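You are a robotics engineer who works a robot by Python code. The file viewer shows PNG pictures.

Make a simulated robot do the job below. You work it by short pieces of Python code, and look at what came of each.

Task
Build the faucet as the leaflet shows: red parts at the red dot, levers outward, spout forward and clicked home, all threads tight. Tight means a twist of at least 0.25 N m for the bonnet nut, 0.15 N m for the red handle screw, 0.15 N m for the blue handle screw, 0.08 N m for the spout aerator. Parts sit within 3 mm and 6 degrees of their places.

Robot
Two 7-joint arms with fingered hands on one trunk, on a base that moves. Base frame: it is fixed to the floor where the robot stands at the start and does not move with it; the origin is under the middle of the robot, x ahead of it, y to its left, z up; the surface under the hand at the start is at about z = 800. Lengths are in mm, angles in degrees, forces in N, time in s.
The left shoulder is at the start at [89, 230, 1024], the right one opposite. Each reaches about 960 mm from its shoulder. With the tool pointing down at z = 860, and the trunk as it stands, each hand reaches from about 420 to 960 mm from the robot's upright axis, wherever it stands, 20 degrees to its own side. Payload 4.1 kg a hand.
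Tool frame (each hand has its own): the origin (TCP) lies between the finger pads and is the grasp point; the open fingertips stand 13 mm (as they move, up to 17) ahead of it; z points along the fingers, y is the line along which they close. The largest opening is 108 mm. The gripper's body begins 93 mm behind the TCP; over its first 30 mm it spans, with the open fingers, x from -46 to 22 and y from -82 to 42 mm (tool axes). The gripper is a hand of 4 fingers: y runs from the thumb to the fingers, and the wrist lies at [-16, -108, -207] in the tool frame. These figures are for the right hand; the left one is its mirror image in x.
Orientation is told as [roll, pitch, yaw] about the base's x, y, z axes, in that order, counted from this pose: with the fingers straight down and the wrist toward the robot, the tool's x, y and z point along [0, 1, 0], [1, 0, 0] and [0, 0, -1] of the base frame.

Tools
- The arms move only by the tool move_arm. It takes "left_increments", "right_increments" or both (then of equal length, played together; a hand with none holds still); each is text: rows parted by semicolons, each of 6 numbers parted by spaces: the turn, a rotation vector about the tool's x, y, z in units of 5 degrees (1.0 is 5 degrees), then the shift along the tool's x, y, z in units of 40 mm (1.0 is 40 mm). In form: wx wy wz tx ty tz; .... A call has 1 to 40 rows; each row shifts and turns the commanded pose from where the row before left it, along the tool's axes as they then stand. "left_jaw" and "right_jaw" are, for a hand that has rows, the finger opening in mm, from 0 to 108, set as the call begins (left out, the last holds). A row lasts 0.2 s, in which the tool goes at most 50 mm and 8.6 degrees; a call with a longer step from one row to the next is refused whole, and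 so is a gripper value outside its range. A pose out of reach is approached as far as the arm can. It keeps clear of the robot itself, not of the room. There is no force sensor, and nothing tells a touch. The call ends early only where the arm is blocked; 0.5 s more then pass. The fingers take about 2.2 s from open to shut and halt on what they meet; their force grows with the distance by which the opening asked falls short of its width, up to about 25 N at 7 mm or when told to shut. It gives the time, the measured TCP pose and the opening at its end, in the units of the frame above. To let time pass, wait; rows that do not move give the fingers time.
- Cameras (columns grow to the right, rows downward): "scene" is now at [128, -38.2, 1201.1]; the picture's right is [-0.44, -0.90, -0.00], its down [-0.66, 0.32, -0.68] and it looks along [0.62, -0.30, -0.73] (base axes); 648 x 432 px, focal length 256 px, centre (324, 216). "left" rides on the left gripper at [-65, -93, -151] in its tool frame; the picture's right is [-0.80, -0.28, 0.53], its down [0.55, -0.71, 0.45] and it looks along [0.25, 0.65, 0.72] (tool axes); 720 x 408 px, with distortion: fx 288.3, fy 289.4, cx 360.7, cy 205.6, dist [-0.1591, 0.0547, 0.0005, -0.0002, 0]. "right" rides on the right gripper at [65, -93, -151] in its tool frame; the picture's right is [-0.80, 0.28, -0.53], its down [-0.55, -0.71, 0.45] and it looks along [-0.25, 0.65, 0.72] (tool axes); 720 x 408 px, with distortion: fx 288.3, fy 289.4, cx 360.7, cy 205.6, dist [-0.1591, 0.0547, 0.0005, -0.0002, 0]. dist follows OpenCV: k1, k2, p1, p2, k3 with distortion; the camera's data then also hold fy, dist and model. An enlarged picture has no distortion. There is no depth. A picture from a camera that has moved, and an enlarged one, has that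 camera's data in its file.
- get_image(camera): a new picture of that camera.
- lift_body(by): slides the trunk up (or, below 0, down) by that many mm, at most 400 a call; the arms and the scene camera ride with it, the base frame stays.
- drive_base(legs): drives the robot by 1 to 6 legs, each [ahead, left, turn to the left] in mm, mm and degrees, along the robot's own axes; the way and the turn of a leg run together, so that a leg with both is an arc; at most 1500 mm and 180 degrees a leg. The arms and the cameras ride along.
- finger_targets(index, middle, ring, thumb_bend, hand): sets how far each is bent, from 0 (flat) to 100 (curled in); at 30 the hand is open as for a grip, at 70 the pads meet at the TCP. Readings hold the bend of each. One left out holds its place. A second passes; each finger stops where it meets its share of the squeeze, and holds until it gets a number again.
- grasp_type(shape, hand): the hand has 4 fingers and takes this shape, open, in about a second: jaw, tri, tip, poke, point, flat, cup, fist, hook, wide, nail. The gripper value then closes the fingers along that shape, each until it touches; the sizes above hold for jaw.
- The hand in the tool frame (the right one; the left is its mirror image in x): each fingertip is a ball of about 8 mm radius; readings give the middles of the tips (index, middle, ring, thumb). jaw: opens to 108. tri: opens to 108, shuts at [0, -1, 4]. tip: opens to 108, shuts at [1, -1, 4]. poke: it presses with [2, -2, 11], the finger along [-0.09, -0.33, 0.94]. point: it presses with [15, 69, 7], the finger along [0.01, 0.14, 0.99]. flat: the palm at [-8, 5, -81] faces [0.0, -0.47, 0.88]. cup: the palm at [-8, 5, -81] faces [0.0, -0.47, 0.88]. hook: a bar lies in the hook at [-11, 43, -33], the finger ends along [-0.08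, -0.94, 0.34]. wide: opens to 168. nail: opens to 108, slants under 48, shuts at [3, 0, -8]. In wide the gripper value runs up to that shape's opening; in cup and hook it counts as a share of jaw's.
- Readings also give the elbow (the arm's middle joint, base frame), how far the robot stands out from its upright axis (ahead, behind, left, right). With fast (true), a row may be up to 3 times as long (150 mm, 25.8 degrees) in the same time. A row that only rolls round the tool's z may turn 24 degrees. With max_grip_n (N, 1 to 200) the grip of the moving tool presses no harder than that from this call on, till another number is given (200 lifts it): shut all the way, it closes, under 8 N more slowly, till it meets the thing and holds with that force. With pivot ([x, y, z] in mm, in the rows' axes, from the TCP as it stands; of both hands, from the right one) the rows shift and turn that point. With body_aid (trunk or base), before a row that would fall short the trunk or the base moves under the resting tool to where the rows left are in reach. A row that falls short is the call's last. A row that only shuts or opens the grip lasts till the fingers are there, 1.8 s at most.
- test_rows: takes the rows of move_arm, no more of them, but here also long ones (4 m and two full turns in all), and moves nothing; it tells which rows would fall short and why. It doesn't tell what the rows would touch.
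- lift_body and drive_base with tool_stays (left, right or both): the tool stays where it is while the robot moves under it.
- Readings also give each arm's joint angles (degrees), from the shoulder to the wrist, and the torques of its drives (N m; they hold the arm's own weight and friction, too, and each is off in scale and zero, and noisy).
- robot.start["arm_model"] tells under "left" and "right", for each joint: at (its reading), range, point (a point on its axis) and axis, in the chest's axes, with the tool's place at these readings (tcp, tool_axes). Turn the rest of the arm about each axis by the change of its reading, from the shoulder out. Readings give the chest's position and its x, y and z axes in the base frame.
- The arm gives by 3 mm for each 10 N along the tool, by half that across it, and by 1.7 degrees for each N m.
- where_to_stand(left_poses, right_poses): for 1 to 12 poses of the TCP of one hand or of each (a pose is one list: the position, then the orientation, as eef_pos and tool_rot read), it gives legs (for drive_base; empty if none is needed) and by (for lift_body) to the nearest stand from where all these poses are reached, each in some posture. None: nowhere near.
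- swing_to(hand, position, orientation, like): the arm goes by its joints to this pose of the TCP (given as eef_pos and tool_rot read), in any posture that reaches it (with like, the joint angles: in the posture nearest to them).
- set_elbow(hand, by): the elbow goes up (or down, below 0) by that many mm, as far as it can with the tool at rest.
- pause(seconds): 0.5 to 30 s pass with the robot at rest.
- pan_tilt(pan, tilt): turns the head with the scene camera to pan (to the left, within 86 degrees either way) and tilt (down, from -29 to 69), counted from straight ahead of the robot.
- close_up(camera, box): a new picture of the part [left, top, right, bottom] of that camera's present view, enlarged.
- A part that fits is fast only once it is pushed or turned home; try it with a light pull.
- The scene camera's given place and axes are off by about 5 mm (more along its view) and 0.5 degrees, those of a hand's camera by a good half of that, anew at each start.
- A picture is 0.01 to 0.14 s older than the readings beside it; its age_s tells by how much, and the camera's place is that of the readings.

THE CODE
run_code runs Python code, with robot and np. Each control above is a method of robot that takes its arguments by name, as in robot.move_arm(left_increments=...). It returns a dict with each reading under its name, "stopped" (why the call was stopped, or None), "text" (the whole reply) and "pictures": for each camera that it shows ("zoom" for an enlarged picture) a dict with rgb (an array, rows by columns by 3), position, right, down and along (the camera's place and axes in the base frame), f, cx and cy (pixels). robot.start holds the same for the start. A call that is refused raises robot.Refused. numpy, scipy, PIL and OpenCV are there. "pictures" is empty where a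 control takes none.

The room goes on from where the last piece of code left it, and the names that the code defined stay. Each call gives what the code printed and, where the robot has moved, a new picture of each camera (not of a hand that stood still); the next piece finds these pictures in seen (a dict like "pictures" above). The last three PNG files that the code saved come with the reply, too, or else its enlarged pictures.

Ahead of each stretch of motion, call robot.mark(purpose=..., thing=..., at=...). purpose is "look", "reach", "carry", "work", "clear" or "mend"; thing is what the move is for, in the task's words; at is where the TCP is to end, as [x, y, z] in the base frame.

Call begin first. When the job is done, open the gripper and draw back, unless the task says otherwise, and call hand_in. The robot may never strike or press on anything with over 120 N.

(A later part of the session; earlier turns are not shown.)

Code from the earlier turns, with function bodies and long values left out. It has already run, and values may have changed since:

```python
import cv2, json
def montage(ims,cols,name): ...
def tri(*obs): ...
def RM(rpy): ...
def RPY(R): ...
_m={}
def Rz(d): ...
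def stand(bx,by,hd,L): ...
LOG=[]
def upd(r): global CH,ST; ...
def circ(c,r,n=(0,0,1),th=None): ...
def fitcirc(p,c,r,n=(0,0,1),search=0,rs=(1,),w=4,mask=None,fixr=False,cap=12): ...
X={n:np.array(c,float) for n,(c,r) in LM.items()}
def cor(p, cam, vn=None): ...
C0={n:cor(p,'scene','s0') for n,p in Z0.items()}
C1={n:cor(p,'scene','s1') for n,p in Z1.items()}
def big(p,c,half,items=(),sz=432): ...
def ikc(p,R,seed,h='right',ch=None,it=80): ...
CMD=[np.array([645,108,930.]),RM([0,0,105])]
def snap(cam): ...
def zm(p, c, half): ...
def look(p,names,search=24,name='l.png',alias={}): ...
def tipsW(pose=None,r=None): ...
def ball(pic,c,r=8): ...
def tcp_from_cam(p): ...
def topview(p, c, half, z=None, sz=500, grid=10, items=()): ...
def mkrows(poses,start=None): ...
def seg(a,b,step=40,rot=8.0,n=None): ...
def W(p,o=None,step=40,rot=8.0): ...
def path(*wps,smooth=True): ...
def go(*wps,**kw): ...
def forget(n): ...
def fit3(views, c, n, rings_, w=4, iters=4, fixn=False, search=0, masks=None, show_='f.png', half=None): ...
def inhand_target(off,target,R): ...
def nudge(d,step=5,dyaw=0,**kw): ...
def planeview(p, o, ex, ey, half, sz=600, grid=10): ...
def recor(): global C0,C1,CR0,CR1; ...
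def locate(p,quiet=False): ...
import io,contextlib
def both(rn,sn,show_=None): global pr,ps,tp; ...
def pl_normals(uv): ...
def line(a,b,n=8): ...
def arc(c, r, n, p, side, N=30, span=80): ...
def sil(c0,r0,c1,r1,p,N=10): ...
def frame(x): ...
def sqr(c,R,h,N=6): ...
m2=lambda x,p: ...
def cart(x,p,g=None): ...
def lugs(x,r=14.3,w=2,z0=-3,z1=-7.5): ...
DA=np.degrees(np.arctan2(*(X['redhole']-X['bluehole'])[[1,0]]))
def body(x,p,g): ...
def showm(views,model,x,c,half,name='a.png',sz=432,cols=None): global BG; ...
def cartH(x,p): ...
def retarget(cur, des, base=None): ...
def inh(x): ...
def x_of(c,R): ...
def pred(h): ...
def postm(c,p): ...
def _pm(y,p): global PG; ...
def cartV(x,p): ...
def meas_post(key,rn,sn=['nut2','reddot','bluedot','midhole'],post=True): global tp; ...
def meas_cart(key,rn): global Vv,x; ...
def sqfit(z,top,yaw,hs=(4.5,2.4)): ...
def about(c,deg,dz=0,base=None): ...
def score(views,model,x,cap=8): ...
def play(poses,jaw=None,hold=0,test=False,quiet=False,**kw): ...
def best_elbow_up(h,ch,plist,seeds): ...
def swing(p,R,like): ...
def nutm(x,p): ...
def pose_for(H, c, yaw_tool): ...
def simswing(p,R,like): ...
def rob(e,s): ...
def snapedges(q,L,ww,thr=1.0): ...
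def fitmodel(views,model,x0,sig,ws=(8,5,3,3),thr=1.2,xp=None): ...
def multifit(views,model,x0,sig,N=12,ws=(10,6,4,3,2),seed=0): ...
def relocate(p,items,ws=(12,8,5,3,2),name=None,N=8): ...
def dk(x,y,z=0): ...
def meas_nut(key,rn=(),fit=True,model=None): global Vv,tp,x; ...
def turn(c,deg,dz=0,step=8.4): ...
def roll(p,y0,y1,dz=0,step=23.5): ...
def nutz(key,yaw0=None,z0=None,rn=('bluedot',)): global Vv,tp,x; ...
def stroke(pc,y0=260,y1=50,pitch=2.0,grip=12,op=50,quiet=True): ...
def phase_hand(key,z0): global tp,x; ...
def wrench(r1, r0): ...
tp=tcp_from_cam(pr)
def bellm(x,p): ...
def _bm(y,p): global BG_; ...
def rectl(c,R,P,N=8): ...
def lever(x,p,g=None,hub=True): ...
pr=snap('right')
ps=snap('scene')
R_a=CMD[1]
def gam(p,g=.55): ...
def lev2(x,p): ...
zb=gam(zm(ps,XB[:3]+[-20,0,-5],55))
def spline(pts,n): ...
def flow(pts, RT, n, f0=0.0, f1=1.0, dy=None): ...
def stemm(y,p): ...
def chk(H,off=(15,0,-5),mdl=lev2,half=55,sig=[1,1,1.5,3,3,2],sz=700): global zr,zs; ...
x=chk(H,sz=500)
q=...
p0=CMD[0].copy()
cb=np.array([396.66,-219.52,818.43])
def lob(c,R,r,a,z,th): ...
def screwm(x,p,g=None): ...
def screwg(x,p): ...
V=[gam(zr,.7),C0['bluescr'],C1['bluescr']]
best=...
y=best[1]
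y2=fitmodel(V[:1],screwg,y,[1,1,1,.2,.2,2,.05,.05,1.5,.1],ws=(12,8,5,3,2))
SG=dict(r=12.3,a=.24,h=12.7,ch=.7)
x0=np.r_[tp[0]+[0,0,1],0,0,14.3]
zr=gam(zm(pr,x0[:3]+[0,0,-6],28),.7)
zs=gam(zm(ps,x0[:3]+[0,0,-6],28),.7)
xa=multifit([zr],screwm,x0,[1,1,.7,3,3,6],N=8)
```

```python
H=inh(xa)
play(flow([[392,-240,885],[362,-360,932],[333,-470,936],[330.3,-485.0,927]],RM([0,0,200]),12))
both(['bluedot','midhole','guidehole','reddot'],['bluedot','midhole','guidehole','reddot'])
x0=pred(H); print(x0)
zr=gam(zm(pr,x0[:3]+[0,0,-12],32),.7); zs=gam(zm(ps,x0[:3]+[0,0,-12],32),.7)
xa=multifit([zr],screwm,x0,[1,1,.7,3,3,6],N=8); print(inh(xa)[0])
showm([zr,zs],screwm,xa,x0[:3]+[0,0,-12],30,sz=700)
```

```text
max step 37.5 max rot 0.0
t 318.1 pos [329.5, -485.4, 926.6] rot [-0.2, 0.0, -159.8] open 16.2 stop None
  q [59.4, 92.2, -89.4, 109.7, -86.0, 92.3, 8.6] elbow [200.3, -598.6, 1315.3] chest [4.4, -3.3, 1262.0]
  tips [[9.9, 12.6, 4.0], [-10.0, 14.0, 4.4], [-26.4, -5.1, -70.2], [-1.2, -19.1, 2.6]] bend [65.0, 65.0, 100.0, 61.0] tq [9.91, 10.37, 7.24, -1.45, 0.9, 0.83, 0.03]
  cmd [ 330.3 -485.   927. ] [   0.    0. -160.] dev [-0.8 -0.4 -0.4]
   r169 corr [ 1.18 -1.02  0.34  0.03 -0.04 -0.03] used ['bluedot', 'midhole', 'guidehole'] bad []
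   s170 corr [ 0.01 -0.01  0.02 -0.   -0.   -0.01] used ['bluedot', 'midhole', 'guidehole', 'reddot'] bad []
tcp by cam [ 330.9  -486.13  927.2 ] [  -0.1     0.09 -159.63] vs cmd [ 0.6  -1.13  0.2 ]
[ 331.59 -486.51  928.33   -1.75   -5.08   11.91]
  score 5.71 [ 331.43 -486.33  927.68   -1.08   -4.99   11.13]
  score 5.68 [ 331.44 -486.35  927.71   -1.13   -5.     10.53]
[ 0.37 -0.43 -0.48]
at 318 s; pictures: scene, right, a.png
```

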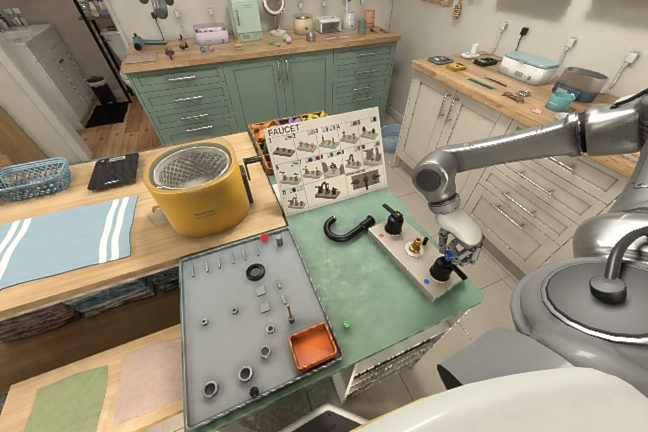

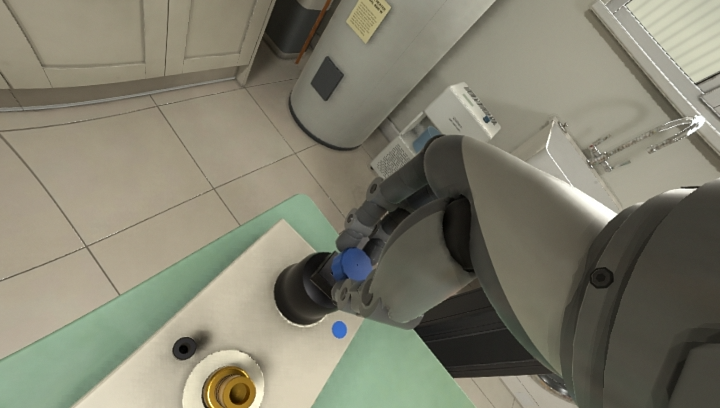

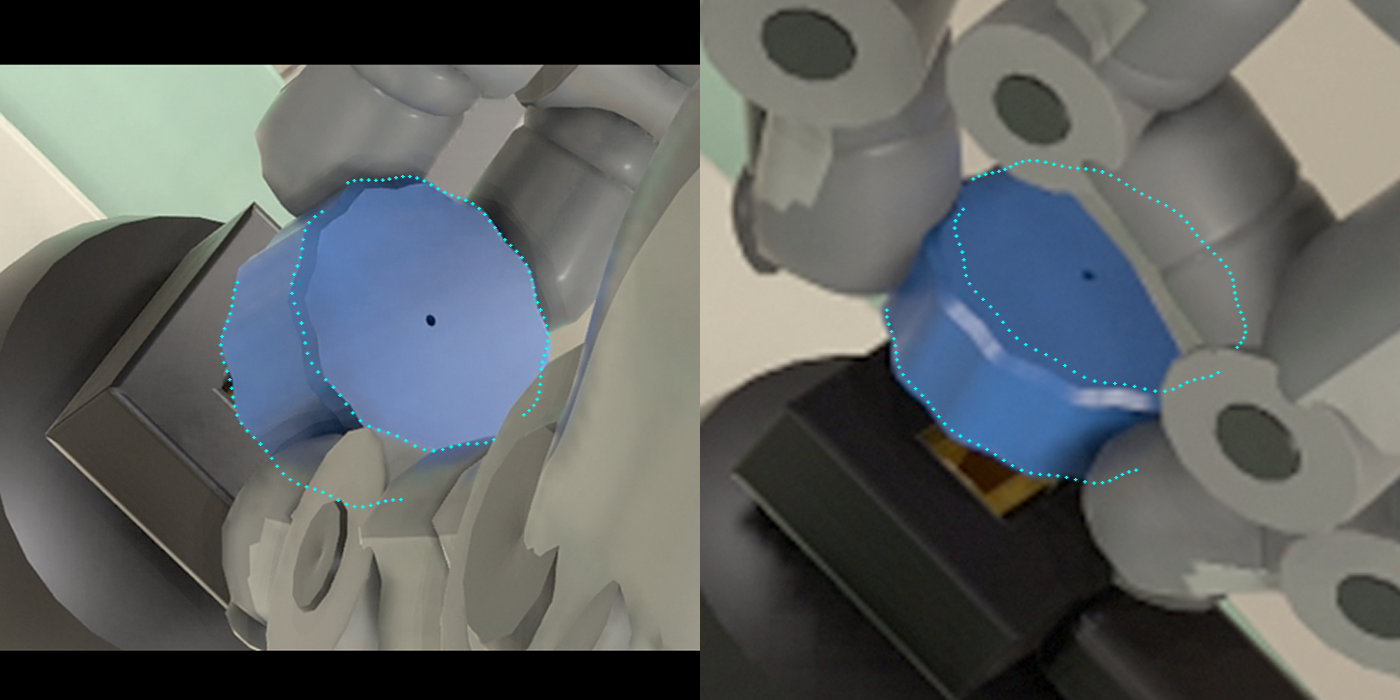

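```python
cdot,e=tri((BG[0],431,320.3),(BG[1],388,275)); print(cdot,e)
x0=np.r_[cdot,xa[3:]]
x=multifit([zr,zs],screwm,x0,[.25,.25,.25,3,3,4],N=8); c_,R_=frame(x); print(inh(x)[0],'tip',c_-20*R_[:,2])
yb,mm=sqfit(zb,[330.6,-485.3,901.3],5.7,(4.4,2.4))
ims=[big(v,x0[:3]+[0,0,-5],20,[np.concatenate(screwm(x,v)),x[None,:3]],500)['img'] for v in (zr,zs)]+[big(zb,[330.6,-485.3,901.3],10,[np.concatenate(mm)],500)['img']]
montage(ims,3,'a.png')
```

```text
[ 331.67 -485.3   928.11] [0.01214484629729938, 0.012144846297358434]
  score 5.22 [ 331.73 -485.25  928.05   -1.42    1.08   12.37]
  score 5.22 [ 331.73 -485.25  928.05   -1.43    1.06   12.39]
[-0.54 -1.09 -0.85] tip [ 332.23 -485.63  908.06]
fit [ 330.56 -485.14    3.87    4.47    2.34] inl 55 of 80
at 318 s; pictures: a.png
```

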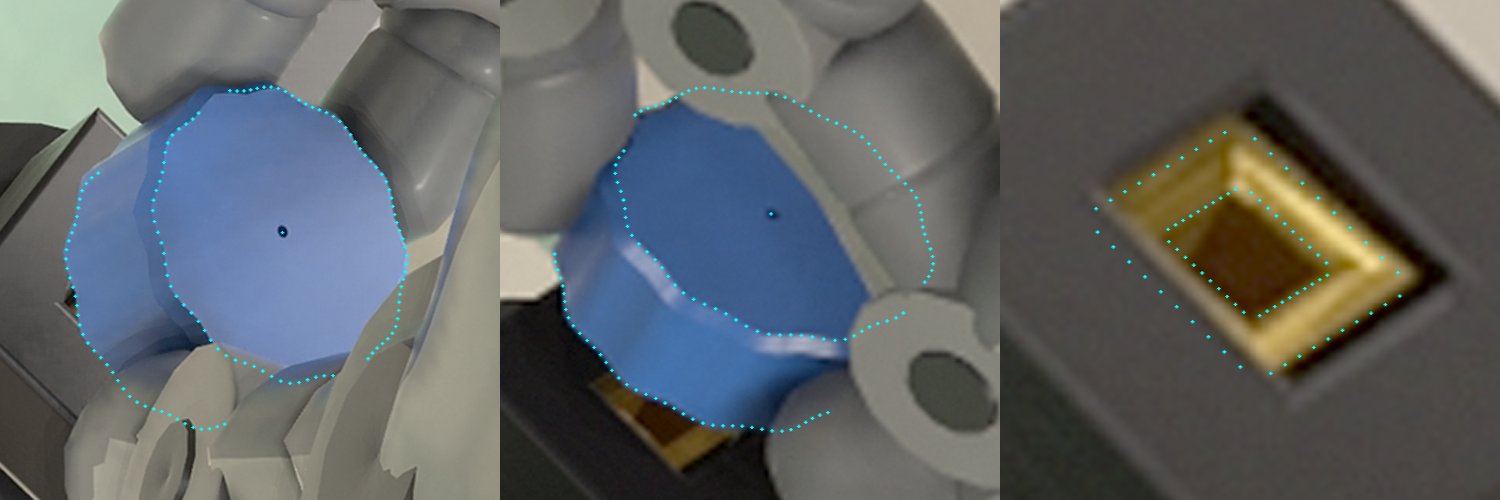

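```python
PB=np.array([330.6,-485.25]); H=inh(x); cur=frame(x)
a=retarget(cur,frame([*PB,924,0,0,x[5]])); b=retarget(cur,frame([*PB,918.5,0,0,x[5]]))
go(W(a[0],a[1],step=2.5),W(b[0],b[1],step=2))
def dotfit(v,x):
    # pixel of the dark centre dot near the predicted place
    b=big(v,x[:3],4,[],160); g=cv2.GaussianBlur(b['rgb'].astype(np.float32).sum(2),(0,0),4); g=g-cv2.GaussianBlur(g,(0,0),16)
    g[:25]=g[-25:]=0; g[:,:25]=0; g[:,-25:]=0
    i,j=np.unravel_index(g.argmin(),g.shape); w=np.clip(g.min()*.5-g[max(i-12,0):i+13,max(j-12,0):j+13],0,None); ii,jj=np.mgrid[max(i-12,0):i+13,max(j-12,0):j+13]
    return b,(w*jj).sum()/w.sum()+.5,(w*ii).sum()/w.sum()+.5
def chks(x0=None,sz=600):
    global zr,zs
    both(['bluedot','midhole','guidehole','reddot'],['bluedot','midhole','guidehole','reddot'])
    x0=pred(H) if x0 is None else np.array(x0,float); print('pred',x0)
    zr=gam(zm(pr,x0[:3]+[0,0,-8],32),.7); zs=gam(zm(ps,x0[:3]+[0,0,-8],32),.7)
    cd,e=tri(dotfit(zr,x0),dotfit(zs,x0)); print('dot',cd,e)
    ok=max(e)<.3 and np.linalg.norm(cd-x0[:3])<3.5
    x=multifit([zr,zs],screwm,np.r_[cd if ok else x0[:3],x0[3:]],[.25]*3+[3,3,6] if ok else [1,1,1,3,3,6],N=6); print('inh',inh(x)[0])
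    showm([zr,zs],lambda x,p:screwm(x,p)+[x[None,:3]],x,x0[:3]+[0,0,-8],28,sz=sz); return x
x=chks()
```

```text
t 319.6 pos [329.4, -484.7, 918.2] rot [-1.7, -1.0, -159.6] open 15.0 stop None
  q [58.5, 91.0, -89.7, 107.9, -85.3, 92.2, 7.1] elbow [206.7, -599.0, 1311.4] chest [4.3, -3.4, 1262.0]
  tips [[10.8, 13.2, 4.9], [-10.0, 13.9, 4.6], [-26.4, -5.1, -70.2], [-1.2, -19.1, 2.6]] bend [65.0, 65.0, 100.0, 62.0] tq [10.69, 9.29, 7.47, -1.42, 1.34, 0.71, -0.11]
  cmd [ 329.14 -484.98  917.49] [  -1.5    -0.97 -159.99] dev [0.26 0.28 0.71]
   r171 corr [ 0.51 -0.58 -0.34  0.02 -0.02 -0.01] used ['bluedot', 'midhole', 'guidehole'] bad []
   s172 corr [ 0.01 -0.04 -0.01 -0.   -0.   -0.01] used ['bluedot', 'midhole', 'guidehole', 'reddot'] bad []
tcp by cam [ 330.1  -485.69  918.12] [  -1.57   -0.99 -159.67] vs cmd [ 0.96 -0.71  0.63]
pred [ 330.95 -484.82  918.97    0.1     0.08   12.33]
dot [ 330.98 -484.91  918.62] [0.023834152791946017, 0.02383415279188015]
  score 5.23 [ 330.94 -484.99  918.54    2.      0.11   13.14]
  score 5.23 [ 330.94 -484.97  918.53    2.     -0.03   12.91]
inh [-0.38 -1.03 -0.42]
at 320 s; pictures: scene, right, a.png
```

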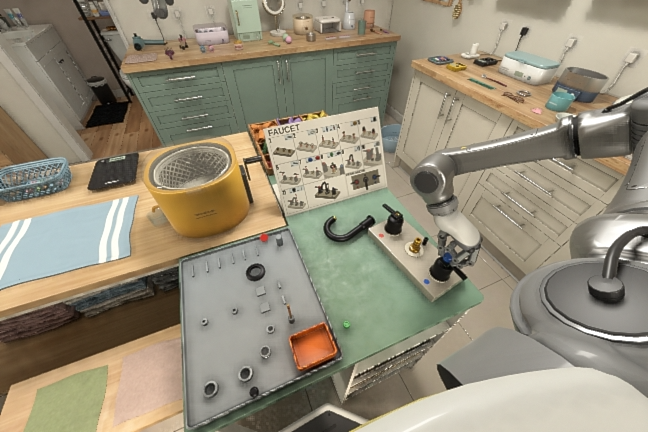

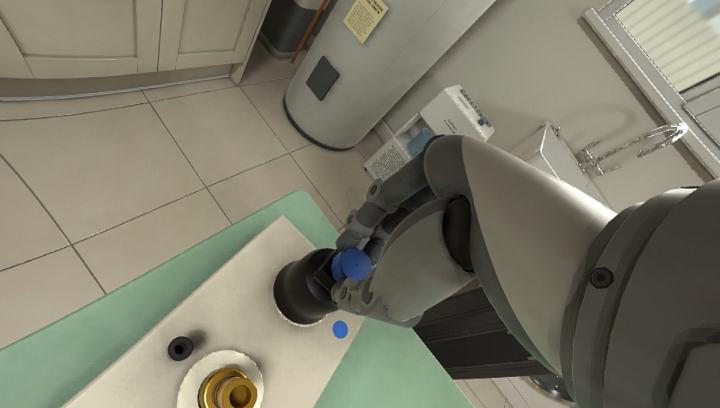

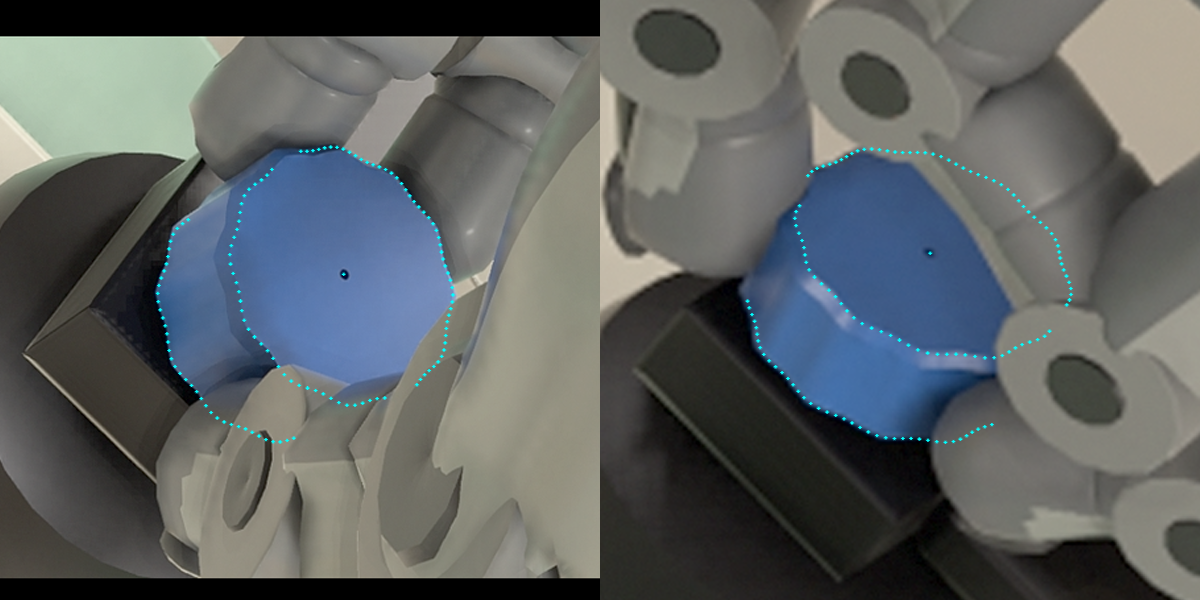

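```python
H=inh(x); r0=ST
nudge([-0.2,-0.1,-2.0],step=2)
x=chks()
print(wrench(ST,r0))
```

```text
t 320.3 pos [329.7, -484.9, 916.5] rot [-1.6, -1.0, -159.6] open 14.9 stop None
  q [58.3, 90.8, -89.7, 107.8, -85.4, 92.0, 7.1] elbow [206.4, -603.1, 1311.0] chest [4.1, -3.3, 1262.1]
  tips [[10.3, 14.4, 5.0], [-10.1, 15.3, 4.0], [-26.4, -5.1, -70.2], [-1.2, -19.1, 2.6]] bend [65.0, 65.0, 100.0, 62.0] tq [9.05, 8.31, 7.0, -1.21, 1.26, 0.23, -0.13]
  cmd [ 328.94 -485.08  915.49] [  -1.5    -0.97 -159.99] dev [0.76 0.18 1.01]
   r173 corr [ 0.76  0.06 -0.28 -0.02 -0.05 -0.02] used ['bluedot', 'midhole', 'guidehole'] bad []
   s174 corr [-0.    0.02  0.01 -0.   -0.   -0.  ] used ['bluedot', 'midhole', 'guidehole', 'reddot'] bad []
tcp by cam [ 330.24 -485.66  916.48] [  -1.56   -1.   -159.68] vs cmd [ 1.3  -0.58  0.99]
pred [ 331.08 -484.96  916.9     2.01    0.12   13.12]
dot [ 330.56 -485.15  917.01] [0.020601447602544246, 0.020601447602540644]
  score 5.39 [ 330.6  -485.17  916.96   -0.44   -0.31   12.75]
  score 5.39 [ 330.61 -485.17  916.97   -0.45   -0.28   12.82]
inh [-0.34 -0.5  -0.48]
(array([-0.54,  0.82, -4.24, -0.04, -0.05, -0.02]), array([1.22, 0.98, 1.2 , 0.23, 0.3 , 0.12]))
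at 320 s; pictures: scene, a.png
```

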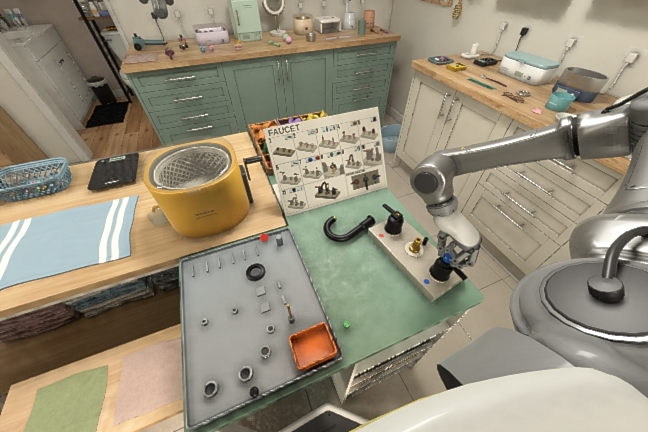

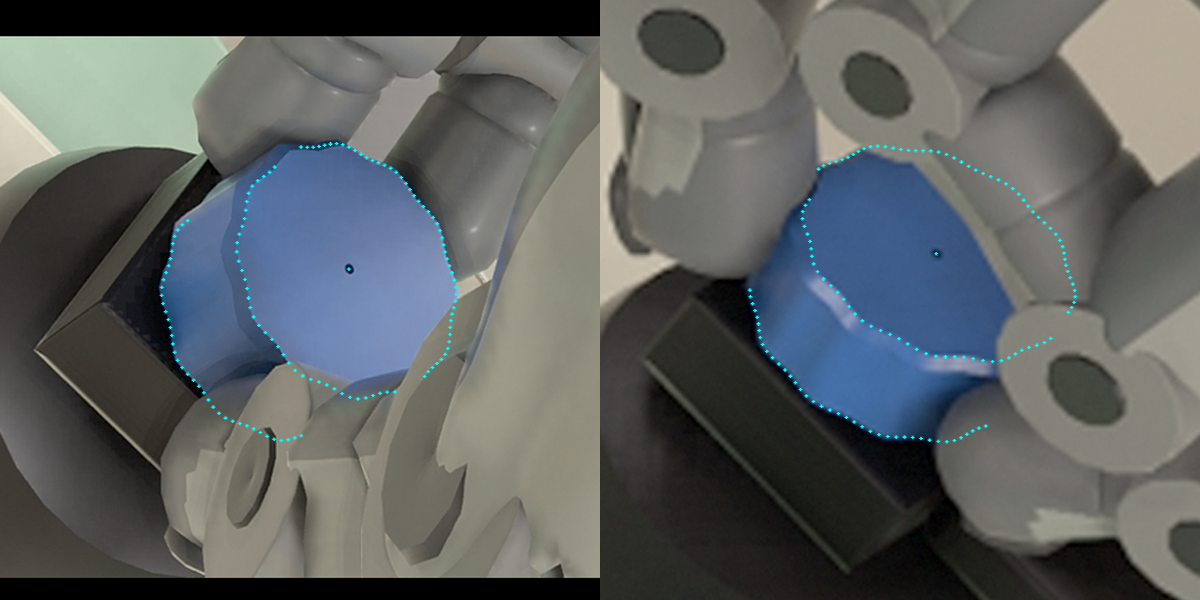

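```python
robot.mark(purpose='work',thing='blue handle screw',at=[330.3,-484.8,915.5])
pc=np.array([330.0,-484.8,915.6])
P=seg(tuple(CMD),(pc,RM([0,0,192])),rot=8.5)+roll(pc,192,45,-0.3)
r0=ST; xprev=x.copy()
play(P,max_grip_n=10)
x=chks([330.6,-485.2,916.6,0,0,(x[5]-155)%30])
```

```text
t 322.4 pos [328.9, -481.4, 916.7] rot [0.8, -0.2, 45.1] open 16.2 stop None
  q [45.6, 115.4, -109.0, 125.5, 14.7, 13.7, 41.3] elbow [60.5, -599.4, 1394.6] chest [3.4, -1.2, 1264.5]
  tips [[9.5, 10.5, 4.1], [-9.0, 18.7, 6.0], [-26.4, -5.1, -70.2], [-0.9, -19.1, 3.5]] bend [68.0, 60.0, 100.0, 62.0] tq [3.22, 14.72, 6.8, -5.45, -0.17, -0.83, -0.02]
  cmd [ 330.  -484.8  915.3] [ 0.  0. 45.] dev [-1.1  3.4  1.4]
   r175 corr [-1.37 -0.19 -0.69 -0.02 -0.05  0.  ] used ['bluedot'] bad []
   s176 corr [-0.37  0.05  0.01 -0.05  0.03 -0.01] used ['bluedot', 'midhole', 'guidehole', 'reddot'] bad []
tcp by cam [ 327.51 -481.31  915.23] [ 0.76 -0.1  45.03] vs cmd [-2.49  3.49 -0.07]
pred [ 330.6  -485.2   916.6     0.      0.      7.75]
dot [ 330.52 -485.04  916.39] [0.25212082072907915, 0.2521208207292249]
  score 5.48 [ 330.26 -485.03  916.5     0.71   -0.39   21.57]
  score 5.47 [ 330.24 -485.05  916.52    0.58   -0.54   22.13]
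inh [-4.56 -0.68 -1.34]
at 322 s; pictures: scene, right, a.png
```

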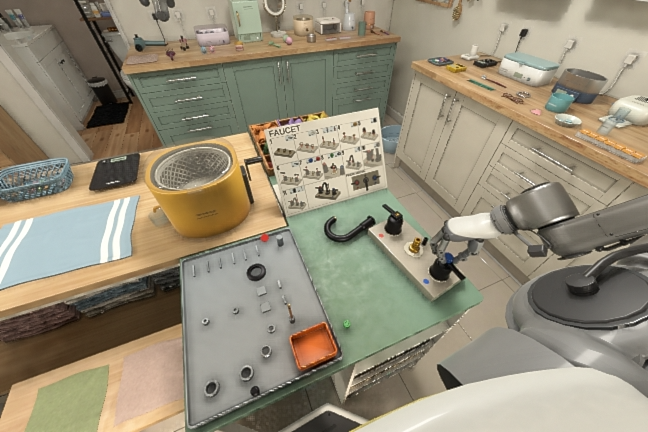

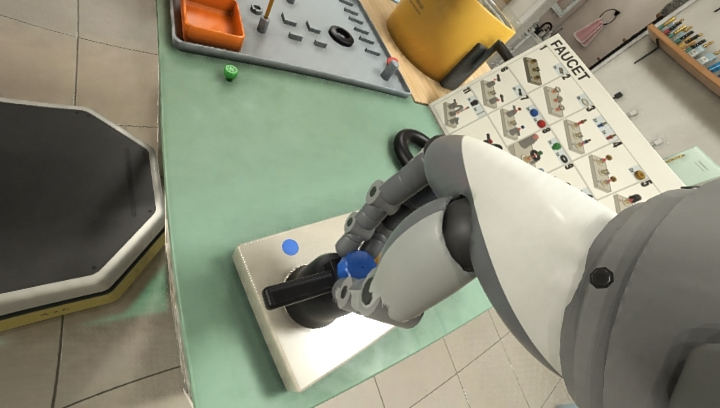

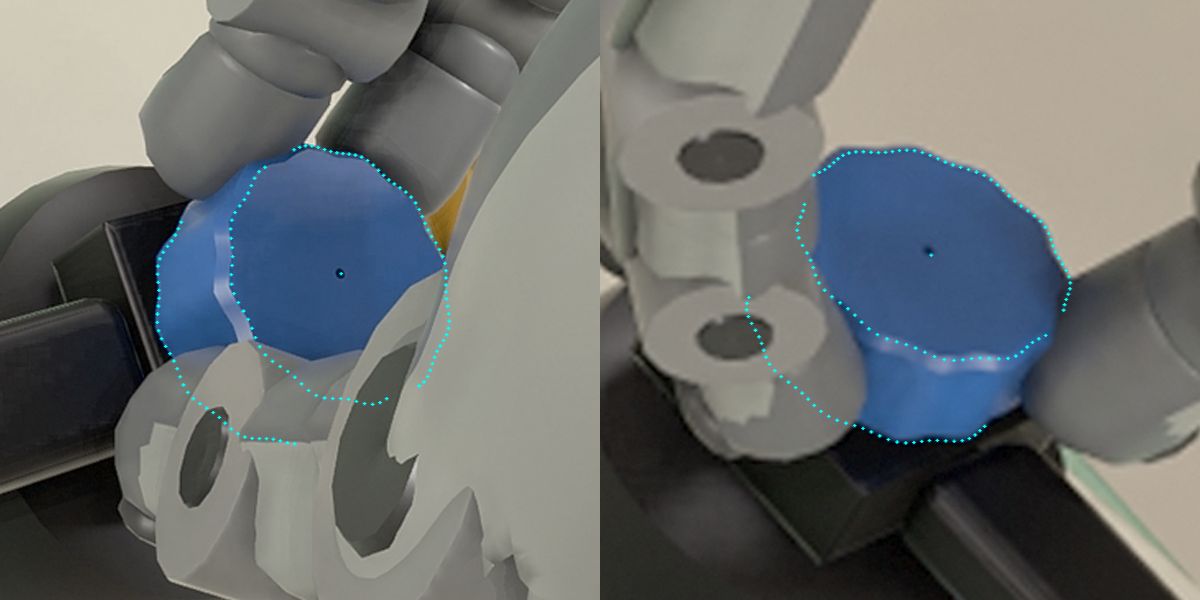

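```python
print(_m['right']['rng'])
for L in (270,380):
    ch=stand(1.1,.8,0,L)
    q=np.array([59.4,92.2,-89.4,109.7,-86,92.3,8.6]); out={}
    for y in list(range(200,341,20)):
        q,ok,mg,E=ikc(np.array([330,-485,915.]),RM([0,0,y]),q,ch=ch); out[y]=(q.round(0),ok,round(mg),E.round(0))
    q=np.array([59.4,92.2,-89.4,109.7,-86,92.3,8.6])
    for y in list(range(180,19,-20)):
        q,ok,mg,E=ikc(np.array([330,-485,915.]),RM([0,0,y]),q,ch=ch); out[y]=(q.round(0),ok,round(mg),E.round(0))
    for y in sorted(out): print(L,y,*out[y])
for l in LOG:
    p=l['right_eef_pos']
    if abs(p[0]-330)<6 and abs(p[1]+485)<6 and l['time_s']<280: print(l['time_s'],p,l['right_tool_rot'],l['right_joint angles'],l['chest position'][2])
```

```text
[[ -66.  170.]
 [ -23.  147.]
 [-147.  147.]
 [   2.  144.]
 [-164.  164.]
 [-115.  115.]
 [-172.  172.]]
270 20 [-35. 127. -23. 136. 136.  21. -40.] True 8 [ 149. -562. 1453.]
270 40 [ 20. 117. -81. 133.  57.   7.   8.] True 11 [  72. -594. 1409.]
270 60 [  4. 113. -65. 117.   1.  26.  47.] True 27 [  85. -601. 1390.]
270 80 [  8. 108. -62. 107. -22.  42.  54.] True 37 [  92. -610. 1361.]
270 100 [ 17. 103. -64. 101. -37.  57.  52.] True 43 [ 107. -615. 1333.]
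270 120 [ 28.  99. -70.  98. -47.  69.  45.] True 46 [ 130. -615. 1315.]
270 140 [ 39.  96. -76.  97. -57.  78.  37.] True 37 [ 156. -612. 1307.]
270 160 [ 48.  94. -83.  99. -66.  84.  27.] True 31 [ 179. -607. 1306.]
270 180 [ 55.  92. -88. 103. -76.  88.  18.] True 27 [ 198. -602. 1308.]
270 200 [ 60.  90. -92. 108. -86.  90.   8.] True 25 [ 211. -598. 1313.]
270 220 [ 63.  90. -94. 114. -97.  91.  -1.] True 24 [ 216. -595. 1318.]
270 240 [  63.   91.  -94.  121. -109.   92.  -11.] True 23 [ 211. -596. 1321.]
270 260 [  59.   93.  -90.  128. -121.   91.  -24.] True 16 [ 194. -602. 1323.]
270 280 [  47.   98.  -79.  135. -133.   87.  -39.] True 9 [ 160. -609. 1325.]
270 300 [  25.  103.  -58.  138. -143.   76.  -55.] True 6 [ 120. -613. 1336.]
270 320 [  -0.  108.  -37.  139. -150.   59.  -66.] True 5 [  96. -607. 1368.]
270 340 [   5.  114.  -48.  138. -161.   41.  -74.] True 3 [  92. -596. 1401.]
380 20 [-35.  86. -25. 117.  -3.  -9.  66.] True 27 [  -6. -614. 1347.]
380 40 [-23.  93. -40. 112.   3.   7.  50.] True 32 [  42. -621. 1377.]
380 60 [ -5.  95. -57. 103. -15.  24.  55.] True 41 [  78. -622. 1381.]
380 80 [  4.  92. -60.  95. -31.  40.  55.] True 49 [  98. -621. 1365.]
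380 100 [ 13.  89. -64.  90. -42.  54.  50.] True 54 [ 123. -618. 1351.]
380 120 [ 23.  87. -70.  87. -52.  65.  42.] True 50 [ 152. -613. 1343.]
380 140 [ 32.  85. -77.  87. -61.  72.  33.] True 43 [ 181. -607. 1340.]
380 160 [ 39.  83. -83.  88. -71.  77.  24.] True 38 [ 206. -599. 1342.]
380 180 [ 45.  81. -88.  92. -81.  80.  16.] True 35 [ 227. -592. 1347.]
380 200 [ 49.  80. -92.  97. -92.  82.   8.] True 33 [ 242. -587. 1351.]
380 220 [  52.   79.  -94.  104. -104.   83.    1.] True 32 [ 250. -583. 1355.]
380 240 [  53.   80.  -96.  111. -116.   84.   -7.] True 31 [ 250. -583. 1358.]
380 260 [  51.   81.  -95.  118. -130.   84.  -17.] True 26 [ 238. -589. 1360.]
380 280 [  43.   84.  -89.  124. -144.   82.  -30.] True 20 [ 208. -600. 1360.]
380 300 [  26.   89.  -72.  128. -157.   76.  -48.] True 7 [ 155. -614. 1357.]
380 320 [ -22.   80.  -16.  127. -161.   64.  -86.] True 3 [  23. -613. 1304.]
380 340 [ -36.   70.    3.  122. -151.   47. -124.] True 13 [ -50. -589. 1270.]
36.2 [331.9, -485.5, 878.0] [0.2, 0.1, 64.9] [41.9, 115.7, -97.5, 115.4, -15.4, 33.6, 59.2] 1194.1
38.1 [333.0, -483.1, 845.7] [0.2, 0.0, 64.8] [40.3, 111.9, -99.4, 114.5, -11.7, 30.0, 54.0] 1194.2
40.4 [333.2, -482.8, 901.0] [0.1, 0.1, 64.9] [41.3, 118.1, -94.4, 116.5, -17.2, 35.4, 62.5] 1194.1
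79.8 [329.6, -485.8, 921.3] [-0.8, -2.3, 128.1] [73.6, 105.7, -109.9, 101.5, -45.4, 78.3, 40.3] 1191.5
80.7 [330.2, -484.1, 919.8] [0.2, -3.1, 128.8] [73.4, 104.8, -110.0, 101.0, -45.4, 79.1, 40.5] 1191.5
82.6 [328.3, -485.6, 892.1] [0.2, -3.2, 128.7] [74.6, 102.1, -115.8, 99.6, -44.5, 75.1, 37.9] 1192.0
84.1 [329.2, -485.6, 884.1] [0.1, -3.4, 130.9] [73.8, 101.0, -115.7, 99.1, -45.2, 75.1, 36.3] 1192.9
85.4 [328.6, -482.9, 932.5] [0.1, -3.1, 131.0] [77.2, 105.1, -112.2, 101.2, -46.3, 81.2, 40.0] 1192.7
126.4 [330.3, -483.6, 951.5] [5.7, 0.0, 164.9] [49.1, 85.0, -89.6, 95.6, -74.7, 80.5, 31.0] 1371.4
127.5 [330.8, -483.0, 922.4] [5.8, 0.0, 165.0] [47.2, 82.0, -90.0, 92.5, -75.6, 78.5, 30.4] 1371.4
130.3 [330.5, -482.1, 884.3] [5.8, 0.0, 165.0] [44.6, 78.1, -90.5, 88.1, -76.5, 75.9, 29.2] 1371.4
131.6 [330.3, -483.9, 877.8] [5.8, -0.1, 164.9] [44.1, 77.2, -90.5, 86.8, -76.5, 75.6, 28.8] 1371.4
134.9 [333.1, -486.0, 876.4] [6.3, -0.3, 50.2] [2.4, 91.2, -66.7, 100.1, -6.0, 22.1, 56.3] 1371.2
138.6 [330.6, -484.1, 874.5] [0.1, 0.2, -99.8] [50.1, 76.5, -99.0, 113.1, -132.4, 81.0, -14.0] 1375.7
141.9 [329.6, -484.4, 874.7] [0.1, 0.2, 50.3] [-6.2, 90.7, -58.2, 104.6, -3.2, 14.2, 48.2] 1372.6
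145.5 [329.8, -484.0, 875.1] [-0.1, 0.0, -99.9] [50.4, 76.3, -99.3, 112.9, -132.2, 81.2, -13.9] 1374.5
148.8 [331.0, -484.5, 873.2] [0.5, 0.1, 49.9] [-6.4, 90.7, -58.1, 104.6, -2.8, 14.4, 48.2] 1370.8
152.3 [331.1, -484.7, 873.3] [0.2, 0.4, -99.7] [49.7, 76.8, -98.4, 113.2, -132.6, 81.0, -14.3] 1373.3
155.6 [331.6, -484.6, 872.5] [0.4, -0.1, 50.0] [-7.2, 89.4, -56.8, 103.2, -5.4, 15.0, 49.9] 1377.0
159.3 [331.9, -484.7, 872.5] [0.1, 0.1, -100.0] [48.5, 76.8, -96.6, 113.2, -132.7, 82.1, -14.7] 1371.8
162.6 [331.2, -486.9, 873.3] [0.3, 0.3, 49.9] [-7.5, 89.6, -56.1, 103.0, -7.7, 15.1, 52.4] 1374.0
165.6 [331.7, -485.7, 871.8] [-0.5, -0.1, 170.2] [37.8, 77.4, -82.6, 85.2, -78.0, 77.3, 18.9] 1375.0
167.1 [331.1, -484.9, 871.7] [-0.3, -0.3, 170.3] [37.8, 77.2, -82.7, 85.2, -78.0, 77.5, 19.2] 1375.0
168.4 [331.2, -485.1, 871.7] [-0.1, -0.2, 125.3] [26.1, 82.1, -76.1, 82.5, -53.8, 63.8, 37.1] 1373.5
169.8 [331.3, -485.4, 871.6] [0.3, 0.0, 84.9] [11.7, 87.5, -69.8, 90.0, -31.7, 41.5, 50.5] 1373.2
171.1 [330.7, -485.4, 871.3] [0.1, -0.3, 45.1] [-13.1, 88.3, -50.2, 104.7, -5.5, 11.5, 52.4] 1373.7
174.0 [331.2, -485.3, 873.1] [-0.1, 0.1, 164.9] [38.1, 78.2, -84.0, 84.9, -74.5, 75.2, 21.2] 1373.2
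176.3 [331.1, -484.9, 871.4] [0.4, -0.2, 125.2] [27.8, 82.2, -78.5, 82.5, -53.0, 63.5, 37.1] 1373.7
177.6 [329.5, -485.7, 871.7] [0.2, 0.2, 85.6] [13.6, 87.9, -72.2, 90.3, -31.1, 41.2, 49.6] 1374.2
179.1 [335.5, -488.1, 873.0] [0.0, 0.0, 60.8] [0.6, 90.1, -63.6, 99.0, -13.9, 23.3, 51.3] 1373.2
181.3 [330.5, -486.1, 932.2] [-0.2, 0.3, 71.9] [5.6, 97.7, -65.5, 102.5, -20.4, 31.8, 53.0] 1374.9
273.2 [331.2, -485.5, 936.0] [0.2, -0.1, 68.0] [22.2, 114.5, -79.3, 114.4, -11.8, 34.3, 54.1] 1262.7
276.3 [331.5, -486.0, 874.5] [0.2, -0.2, 68.0] [19.4, 106.7, -80.4, 110.4, -10.5, 30.1, 49.5] 1262.8
278.4 [330.8, -485.2, 929.4] [0.1, 0.0, 68.0] [20.9, 113.6, -78.6, 114.2, -11.5, 33.5, 53.4] 1262.7
at 322 s; pictures: none, as the robot has not moved
```

```python
def sstroke(pc,y0,y1,grip=10,op=42,up=2.0,dz=0):
    ycur=RPY(CMD[1])[2]%360; pc=np.array(pc,float); pu=pc+[0,0,up]
    play([tuple(CMD),(pu,CMD[1])]+roll(pu,ycur,y0),jaw=op,quiet=True)
    play([(pc,RM([0,0,y0]))],jaw=28,quiet=True) if False else None
    global R_a
    R_a=ST
    return play([(pc,RM([0,0,y0])),(pc,RM([0,0,y0]))]+roll(pc,y0,y1,dz),jaw=0,max_grip_n=grip)
pc=np.array([330.4,-484.8,915.4])
ycur=45; pu=pc+[0,0,2]
play([tuple(CMD),(pu,CMD[1])]+roll(pu,ycur,275)+[(pc,RM([0,0,275]))],jaw=42)
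both(['bluedot','midhole','guidehole','reddot'],['bluedot','midhole','guidehole','reddot'])
zr=gam(zm(pr,x[:3]+[0,0,-8],40),.7)
xa=multifit([zr],screwm,[330.6,-485.2,916.5,0,0,x[5]],[.3,.3,.5,.3,.3,8],N=6); print(inh(xa)[0])
showm([zr],screwm,xa,x[:3]+[0,0,-8],38,sz=600)
```

```text
t 326.8 pos [330.8, -484.4, 915.0] rot [0.1, 0.3, -85.1] open 41.9 stop None
  q [59.5, 96.5, -92.1, 134.0, -130.0, 87.1, -32.6] elbow [171.7, -609.1, 1332.4] chest [6.4, -2.9, 1263.3]
  tips [[9.3, 29.6, 3.6], [-9.3, 28.1, 4.3], [-27.5, -7.6, -59.4], [-2.6, -29.8, 3.4]] bend [55.0, 54.0, 95.0, 54.0] tq [7.19, 9.03, 5.78, -0.28, 0.38, 0.72, 0.03]
  cmd [ 330.4 -484.8  915.4] [  0.   0. -85.] dev [ 0.4  0.4 -0.4]
   r177 corr [-1.04  0.85 -0.58  0.01  0.02 -0.17] used ['bluedot', 'midhole', 'guidehole', 'reddot'] bad []
   s178 corr [-0.28  0.   -0.02 -0.04  0.02 -0.01] used ['bluedot', 'midhole', 'guidehole', 'reddot'] bad []
tcp by cam [ 330.78 -483.85  915.29] [  0.14   0.24 -84.96] vs cmd [ 0.38  0.95 -0.11]
  score 7.09 [ 330.77 -484.83  916.9    -0.14   -0.33   15.26]
  score 7.09 [ 330.77 -484.83  916.91   -0.15   -0.33   15.29]
[-0.09  0.97 -1.62]
at 327 s; pictures: scene, right, a.png
```

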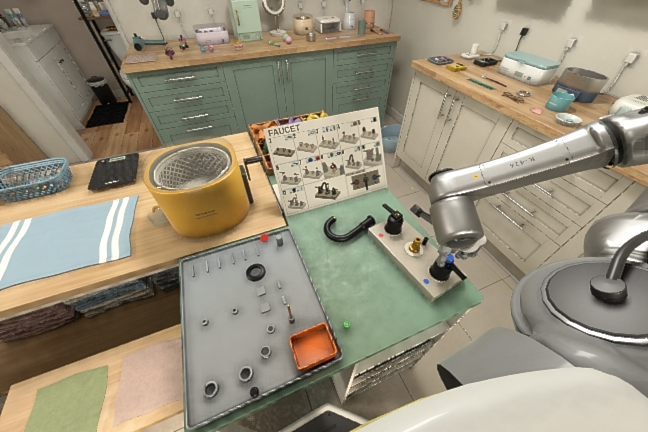

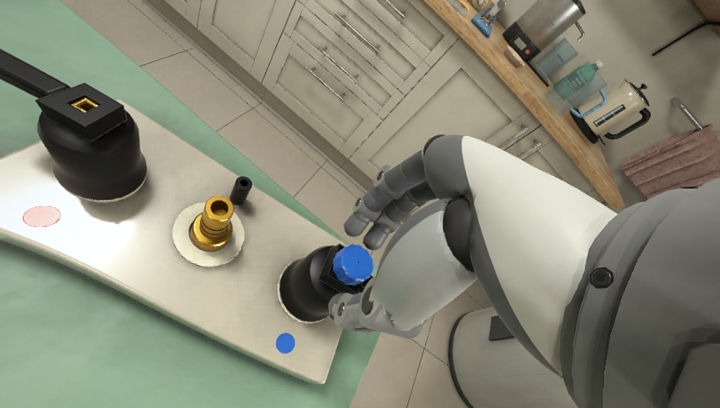

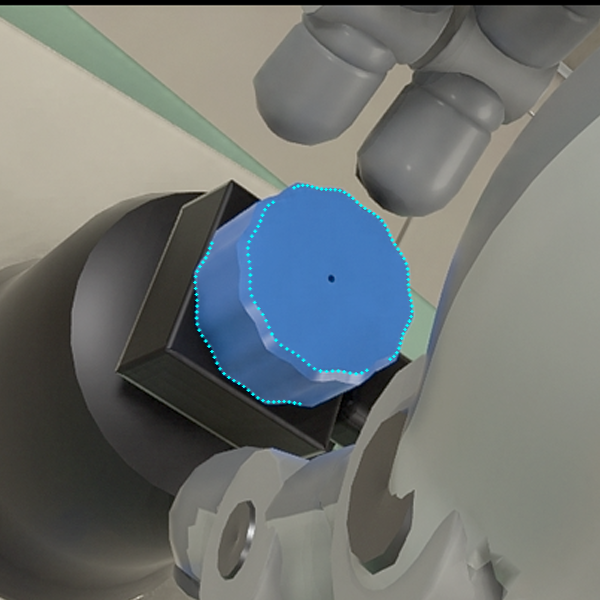

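```python
pp=snap('scene'); look(pp,['bluedot','midhole','guidehole','reddot'],search=9,name=None)
cg=np.array([326.92,-188.94,815.53])
zg=zm(pp,cg,22); 
for v in (zg,C0['green'],C1['green']):
    f=fitcirc(v,cg,9.,search=0,w=8); print(f['c'],f['r'],f['n'])
print(ST['robot x, y, heading'])
montage([big(v,cg,16,[circ(cg,9.)],400)['img'] for v in (zg,C0['green'],C1['green'])],3,'a.png')
```

```text
bluedot off [ 1.02 -0.04] True
midhole off [ 1.03 -0.16] True
guidehole off [ 0.9  -0.12] True
reddot off [ 1.11 -0.24] True
[ 326.19 -188.49  815.53] 7.697842440765791 71
[ 326.37 -188.5   815.53] 7.598240608906067 60
[ 326.35 -188.45  815.53] 7.658241193693579 71
[1.1, 0.8, -0.1]
at 327 s; pictures: a.png
```

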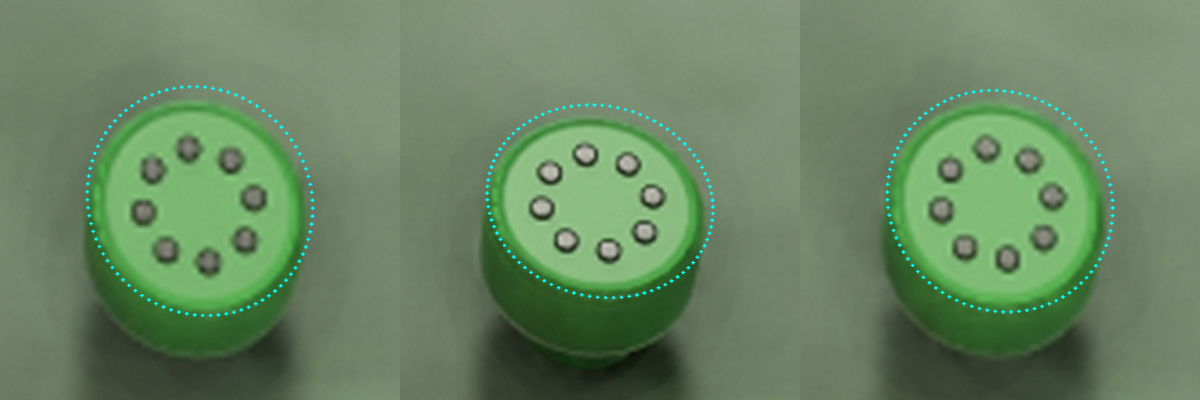

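```python
DK=['bluedot','reddot','midhole','guidehole','redhole','bluehole']
def shiftdeck(d,ang=0):
    global DA
    c=X['midhole'].copy()
    for n in DK: X[n]=np.r_[(c+Rz(ang)@(X[n]-c))[:2]+d,X[n][2]]
    DA+=ang
shiftdeck(np.array([1.12,-0.14]),-0.05)
LM=['bluedot','midhole','guidehole','reddot']
def eroll(p,y0,y1,dz=0,step=18):
    n=int(np.ceil(abs(y1-y0)/step))+2; w=np.ones(n); w[0]=w[-1]=.35; w[1]=w[-2]=.7; s=np.cumsum(w)/w.sum()
    return [(np.array(p,float)+[0,0,dz*k],RM([0,0,y0+(y1-y0)*k])) for k in s]
pc=np.array([330.7,-485.2,915.6])
play([(pc,RM([0,0,275]))],jaw=0,max_grip_n=8,quiet=True); r0=ST
play(eroll(pc,275,75))
xp=xa.copy()
x=chks([331.7,-485.3,916.0,0,0,(xp[5]-200)%30])
```

```text
t 331.6 pos [333.2, -485.9, 918.0] rot [0.5, -0.5, 74.8] open 11.0 stop None
  q [35.3, 110.3, -91.3, 110.0, -18.5, 38.9, 54.2] elbow [87.5, -606.6, 1372.1] chest [3.8, -2.7, 1263.5]
  tips [[8.6, 9.4, 1.8], [-10.0, 4.5, 1.7], [-26.7, -5.0, -71.2], [1.4, -5.8, 0.5]] bend [70.0, 72.0, 100.0, 66.0] tq [1.96, 14.62, 3.47, -2.04, 0.02, 0.32, -0.01]
  cmd [ 330.7 -485.2  915.6] [ 0.  0. 75.] dev [ 2.5 -0.7  2.4]
tcp by cam [ 331.94 -484.58  918.53] [ 0.48 -0.47 74.85] vs cmd [1.24 0.62 2.93]
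pred [ 331.7  -485.3   916.      0.      0.     25.26]
dot [ 329.8  -486.49  917.56] [0.8525096375385476, 0.8525096375385086]
  score 2.70 [ 333.05 -485.76  915.9    -2.77    6.38   32.22]
  score 2.69 [ 333.27 -485.67  915.5    -3.67    7.66   33.05]
inh [-1.4  -0.87  2.61]
at 333 s; pictures: scene, right, a.png
```

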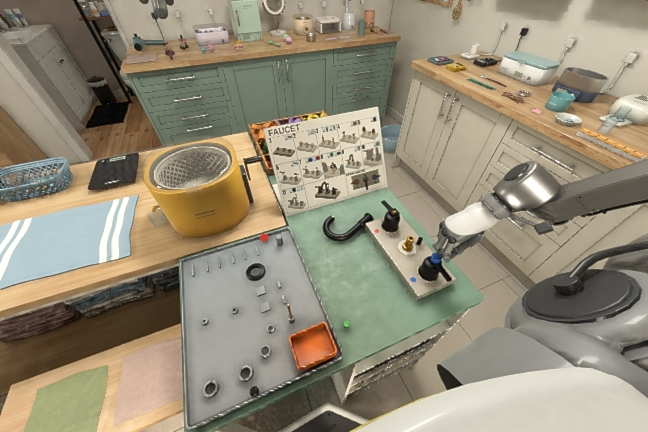

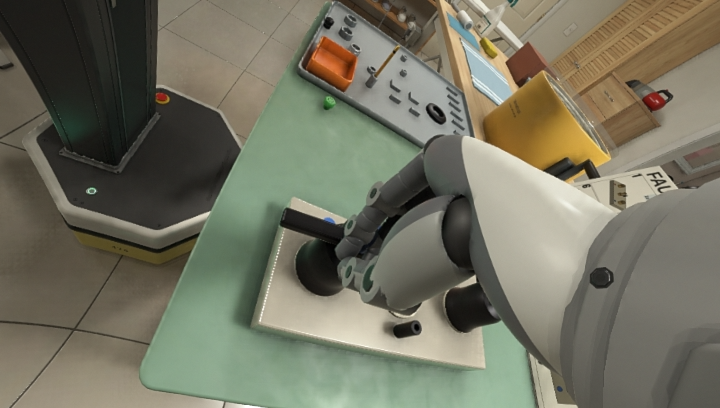

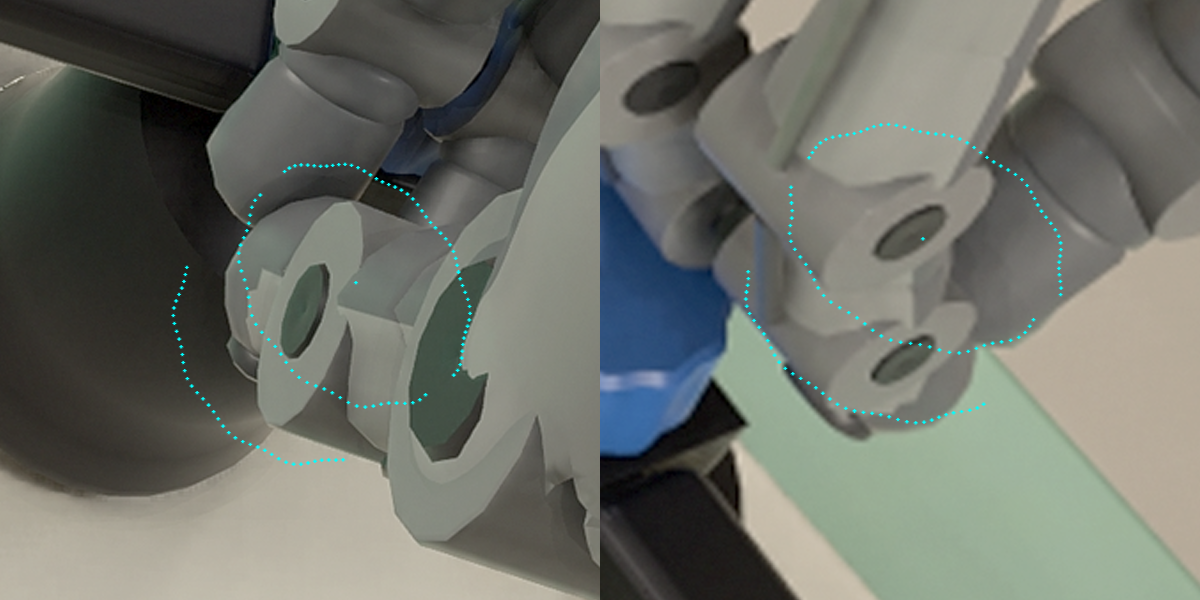

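```python
ps=snap('scene'); pr=snap('right')
zd=zm(ps,[440,-440,850],130); zb1=zm(ps,[335,-460,900],55); zsp=zm(ps,[625,-370,812],110)
montage([cv2.resize(gam(zd,.8)['rgb'],None,fx=1.2,fy=1.2),cv2.resize(gam(zb1,.7)['rgb'],None,fx=1.2,fy=1.2),cv2.resize(gam(zsp,.8)['rgb'],None,fx=1.2,fy=1.2),topview(zd,[425,-450,831.2],140,sz=520,grid=20)],2,'a.png')
for l in LOG[-4:]: print(l['time_s'],l['right_eef_pos'],l['right_tool_rot'],l['right_opening'],l['right_fingertips'],l['right_joint torques'])
```

```text
322.4 [328.9, -481.4, 916.7] [0.8, -0.2, 45.1] 16.2 [[9.5, 10.5, 4.1], [-9.0, 18.7, 6.0], [-26.4, -5.1, -70.2], [-0.9, -19.1, 3.5]] [3.22, 14.72, 6.8, -5.45, -0.17, -0.83, -0.02]
326.8 [330.8, -484.4, 915.0] [0.1, 0.3, -85.1] 41.9 [[9.3, 29.6, 3.6], [-9.3, 28.1, 4.3], [-27.5, -7.6, -59.4], [-2.6, -29.8, 3.4]] [7.19, 9.03, 5.78, -0.28, 0.38, 0.72, 0.03]
328.2 [331.4, -484.4, 915.3] [0.1, 0.3, -85.1] 20.1 [[10.6, 16.9, 3.7], [-10.4, 16.2, 3.7], [-27.5, -7.6, -59.4], [-1.6, -19.8, 2.6]] [7.77, 7.73, 6.2, -0.16, 0.45, 0.39, 0.06]
331.6 [333.2, -485.9, 918.0] [0.5, -0.5, 74.8] 11.0 [[8.6, 9.4, 1.8], [-10.0, 4.5, 1.7], [-26.7, -5.0, -71.2], [1.4, -5.8, 0.5]] [1.96, 14.62, 3.47, -2.04, 0.02, 0.32, -0.01]
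at 333 s; pictures: a.png
```

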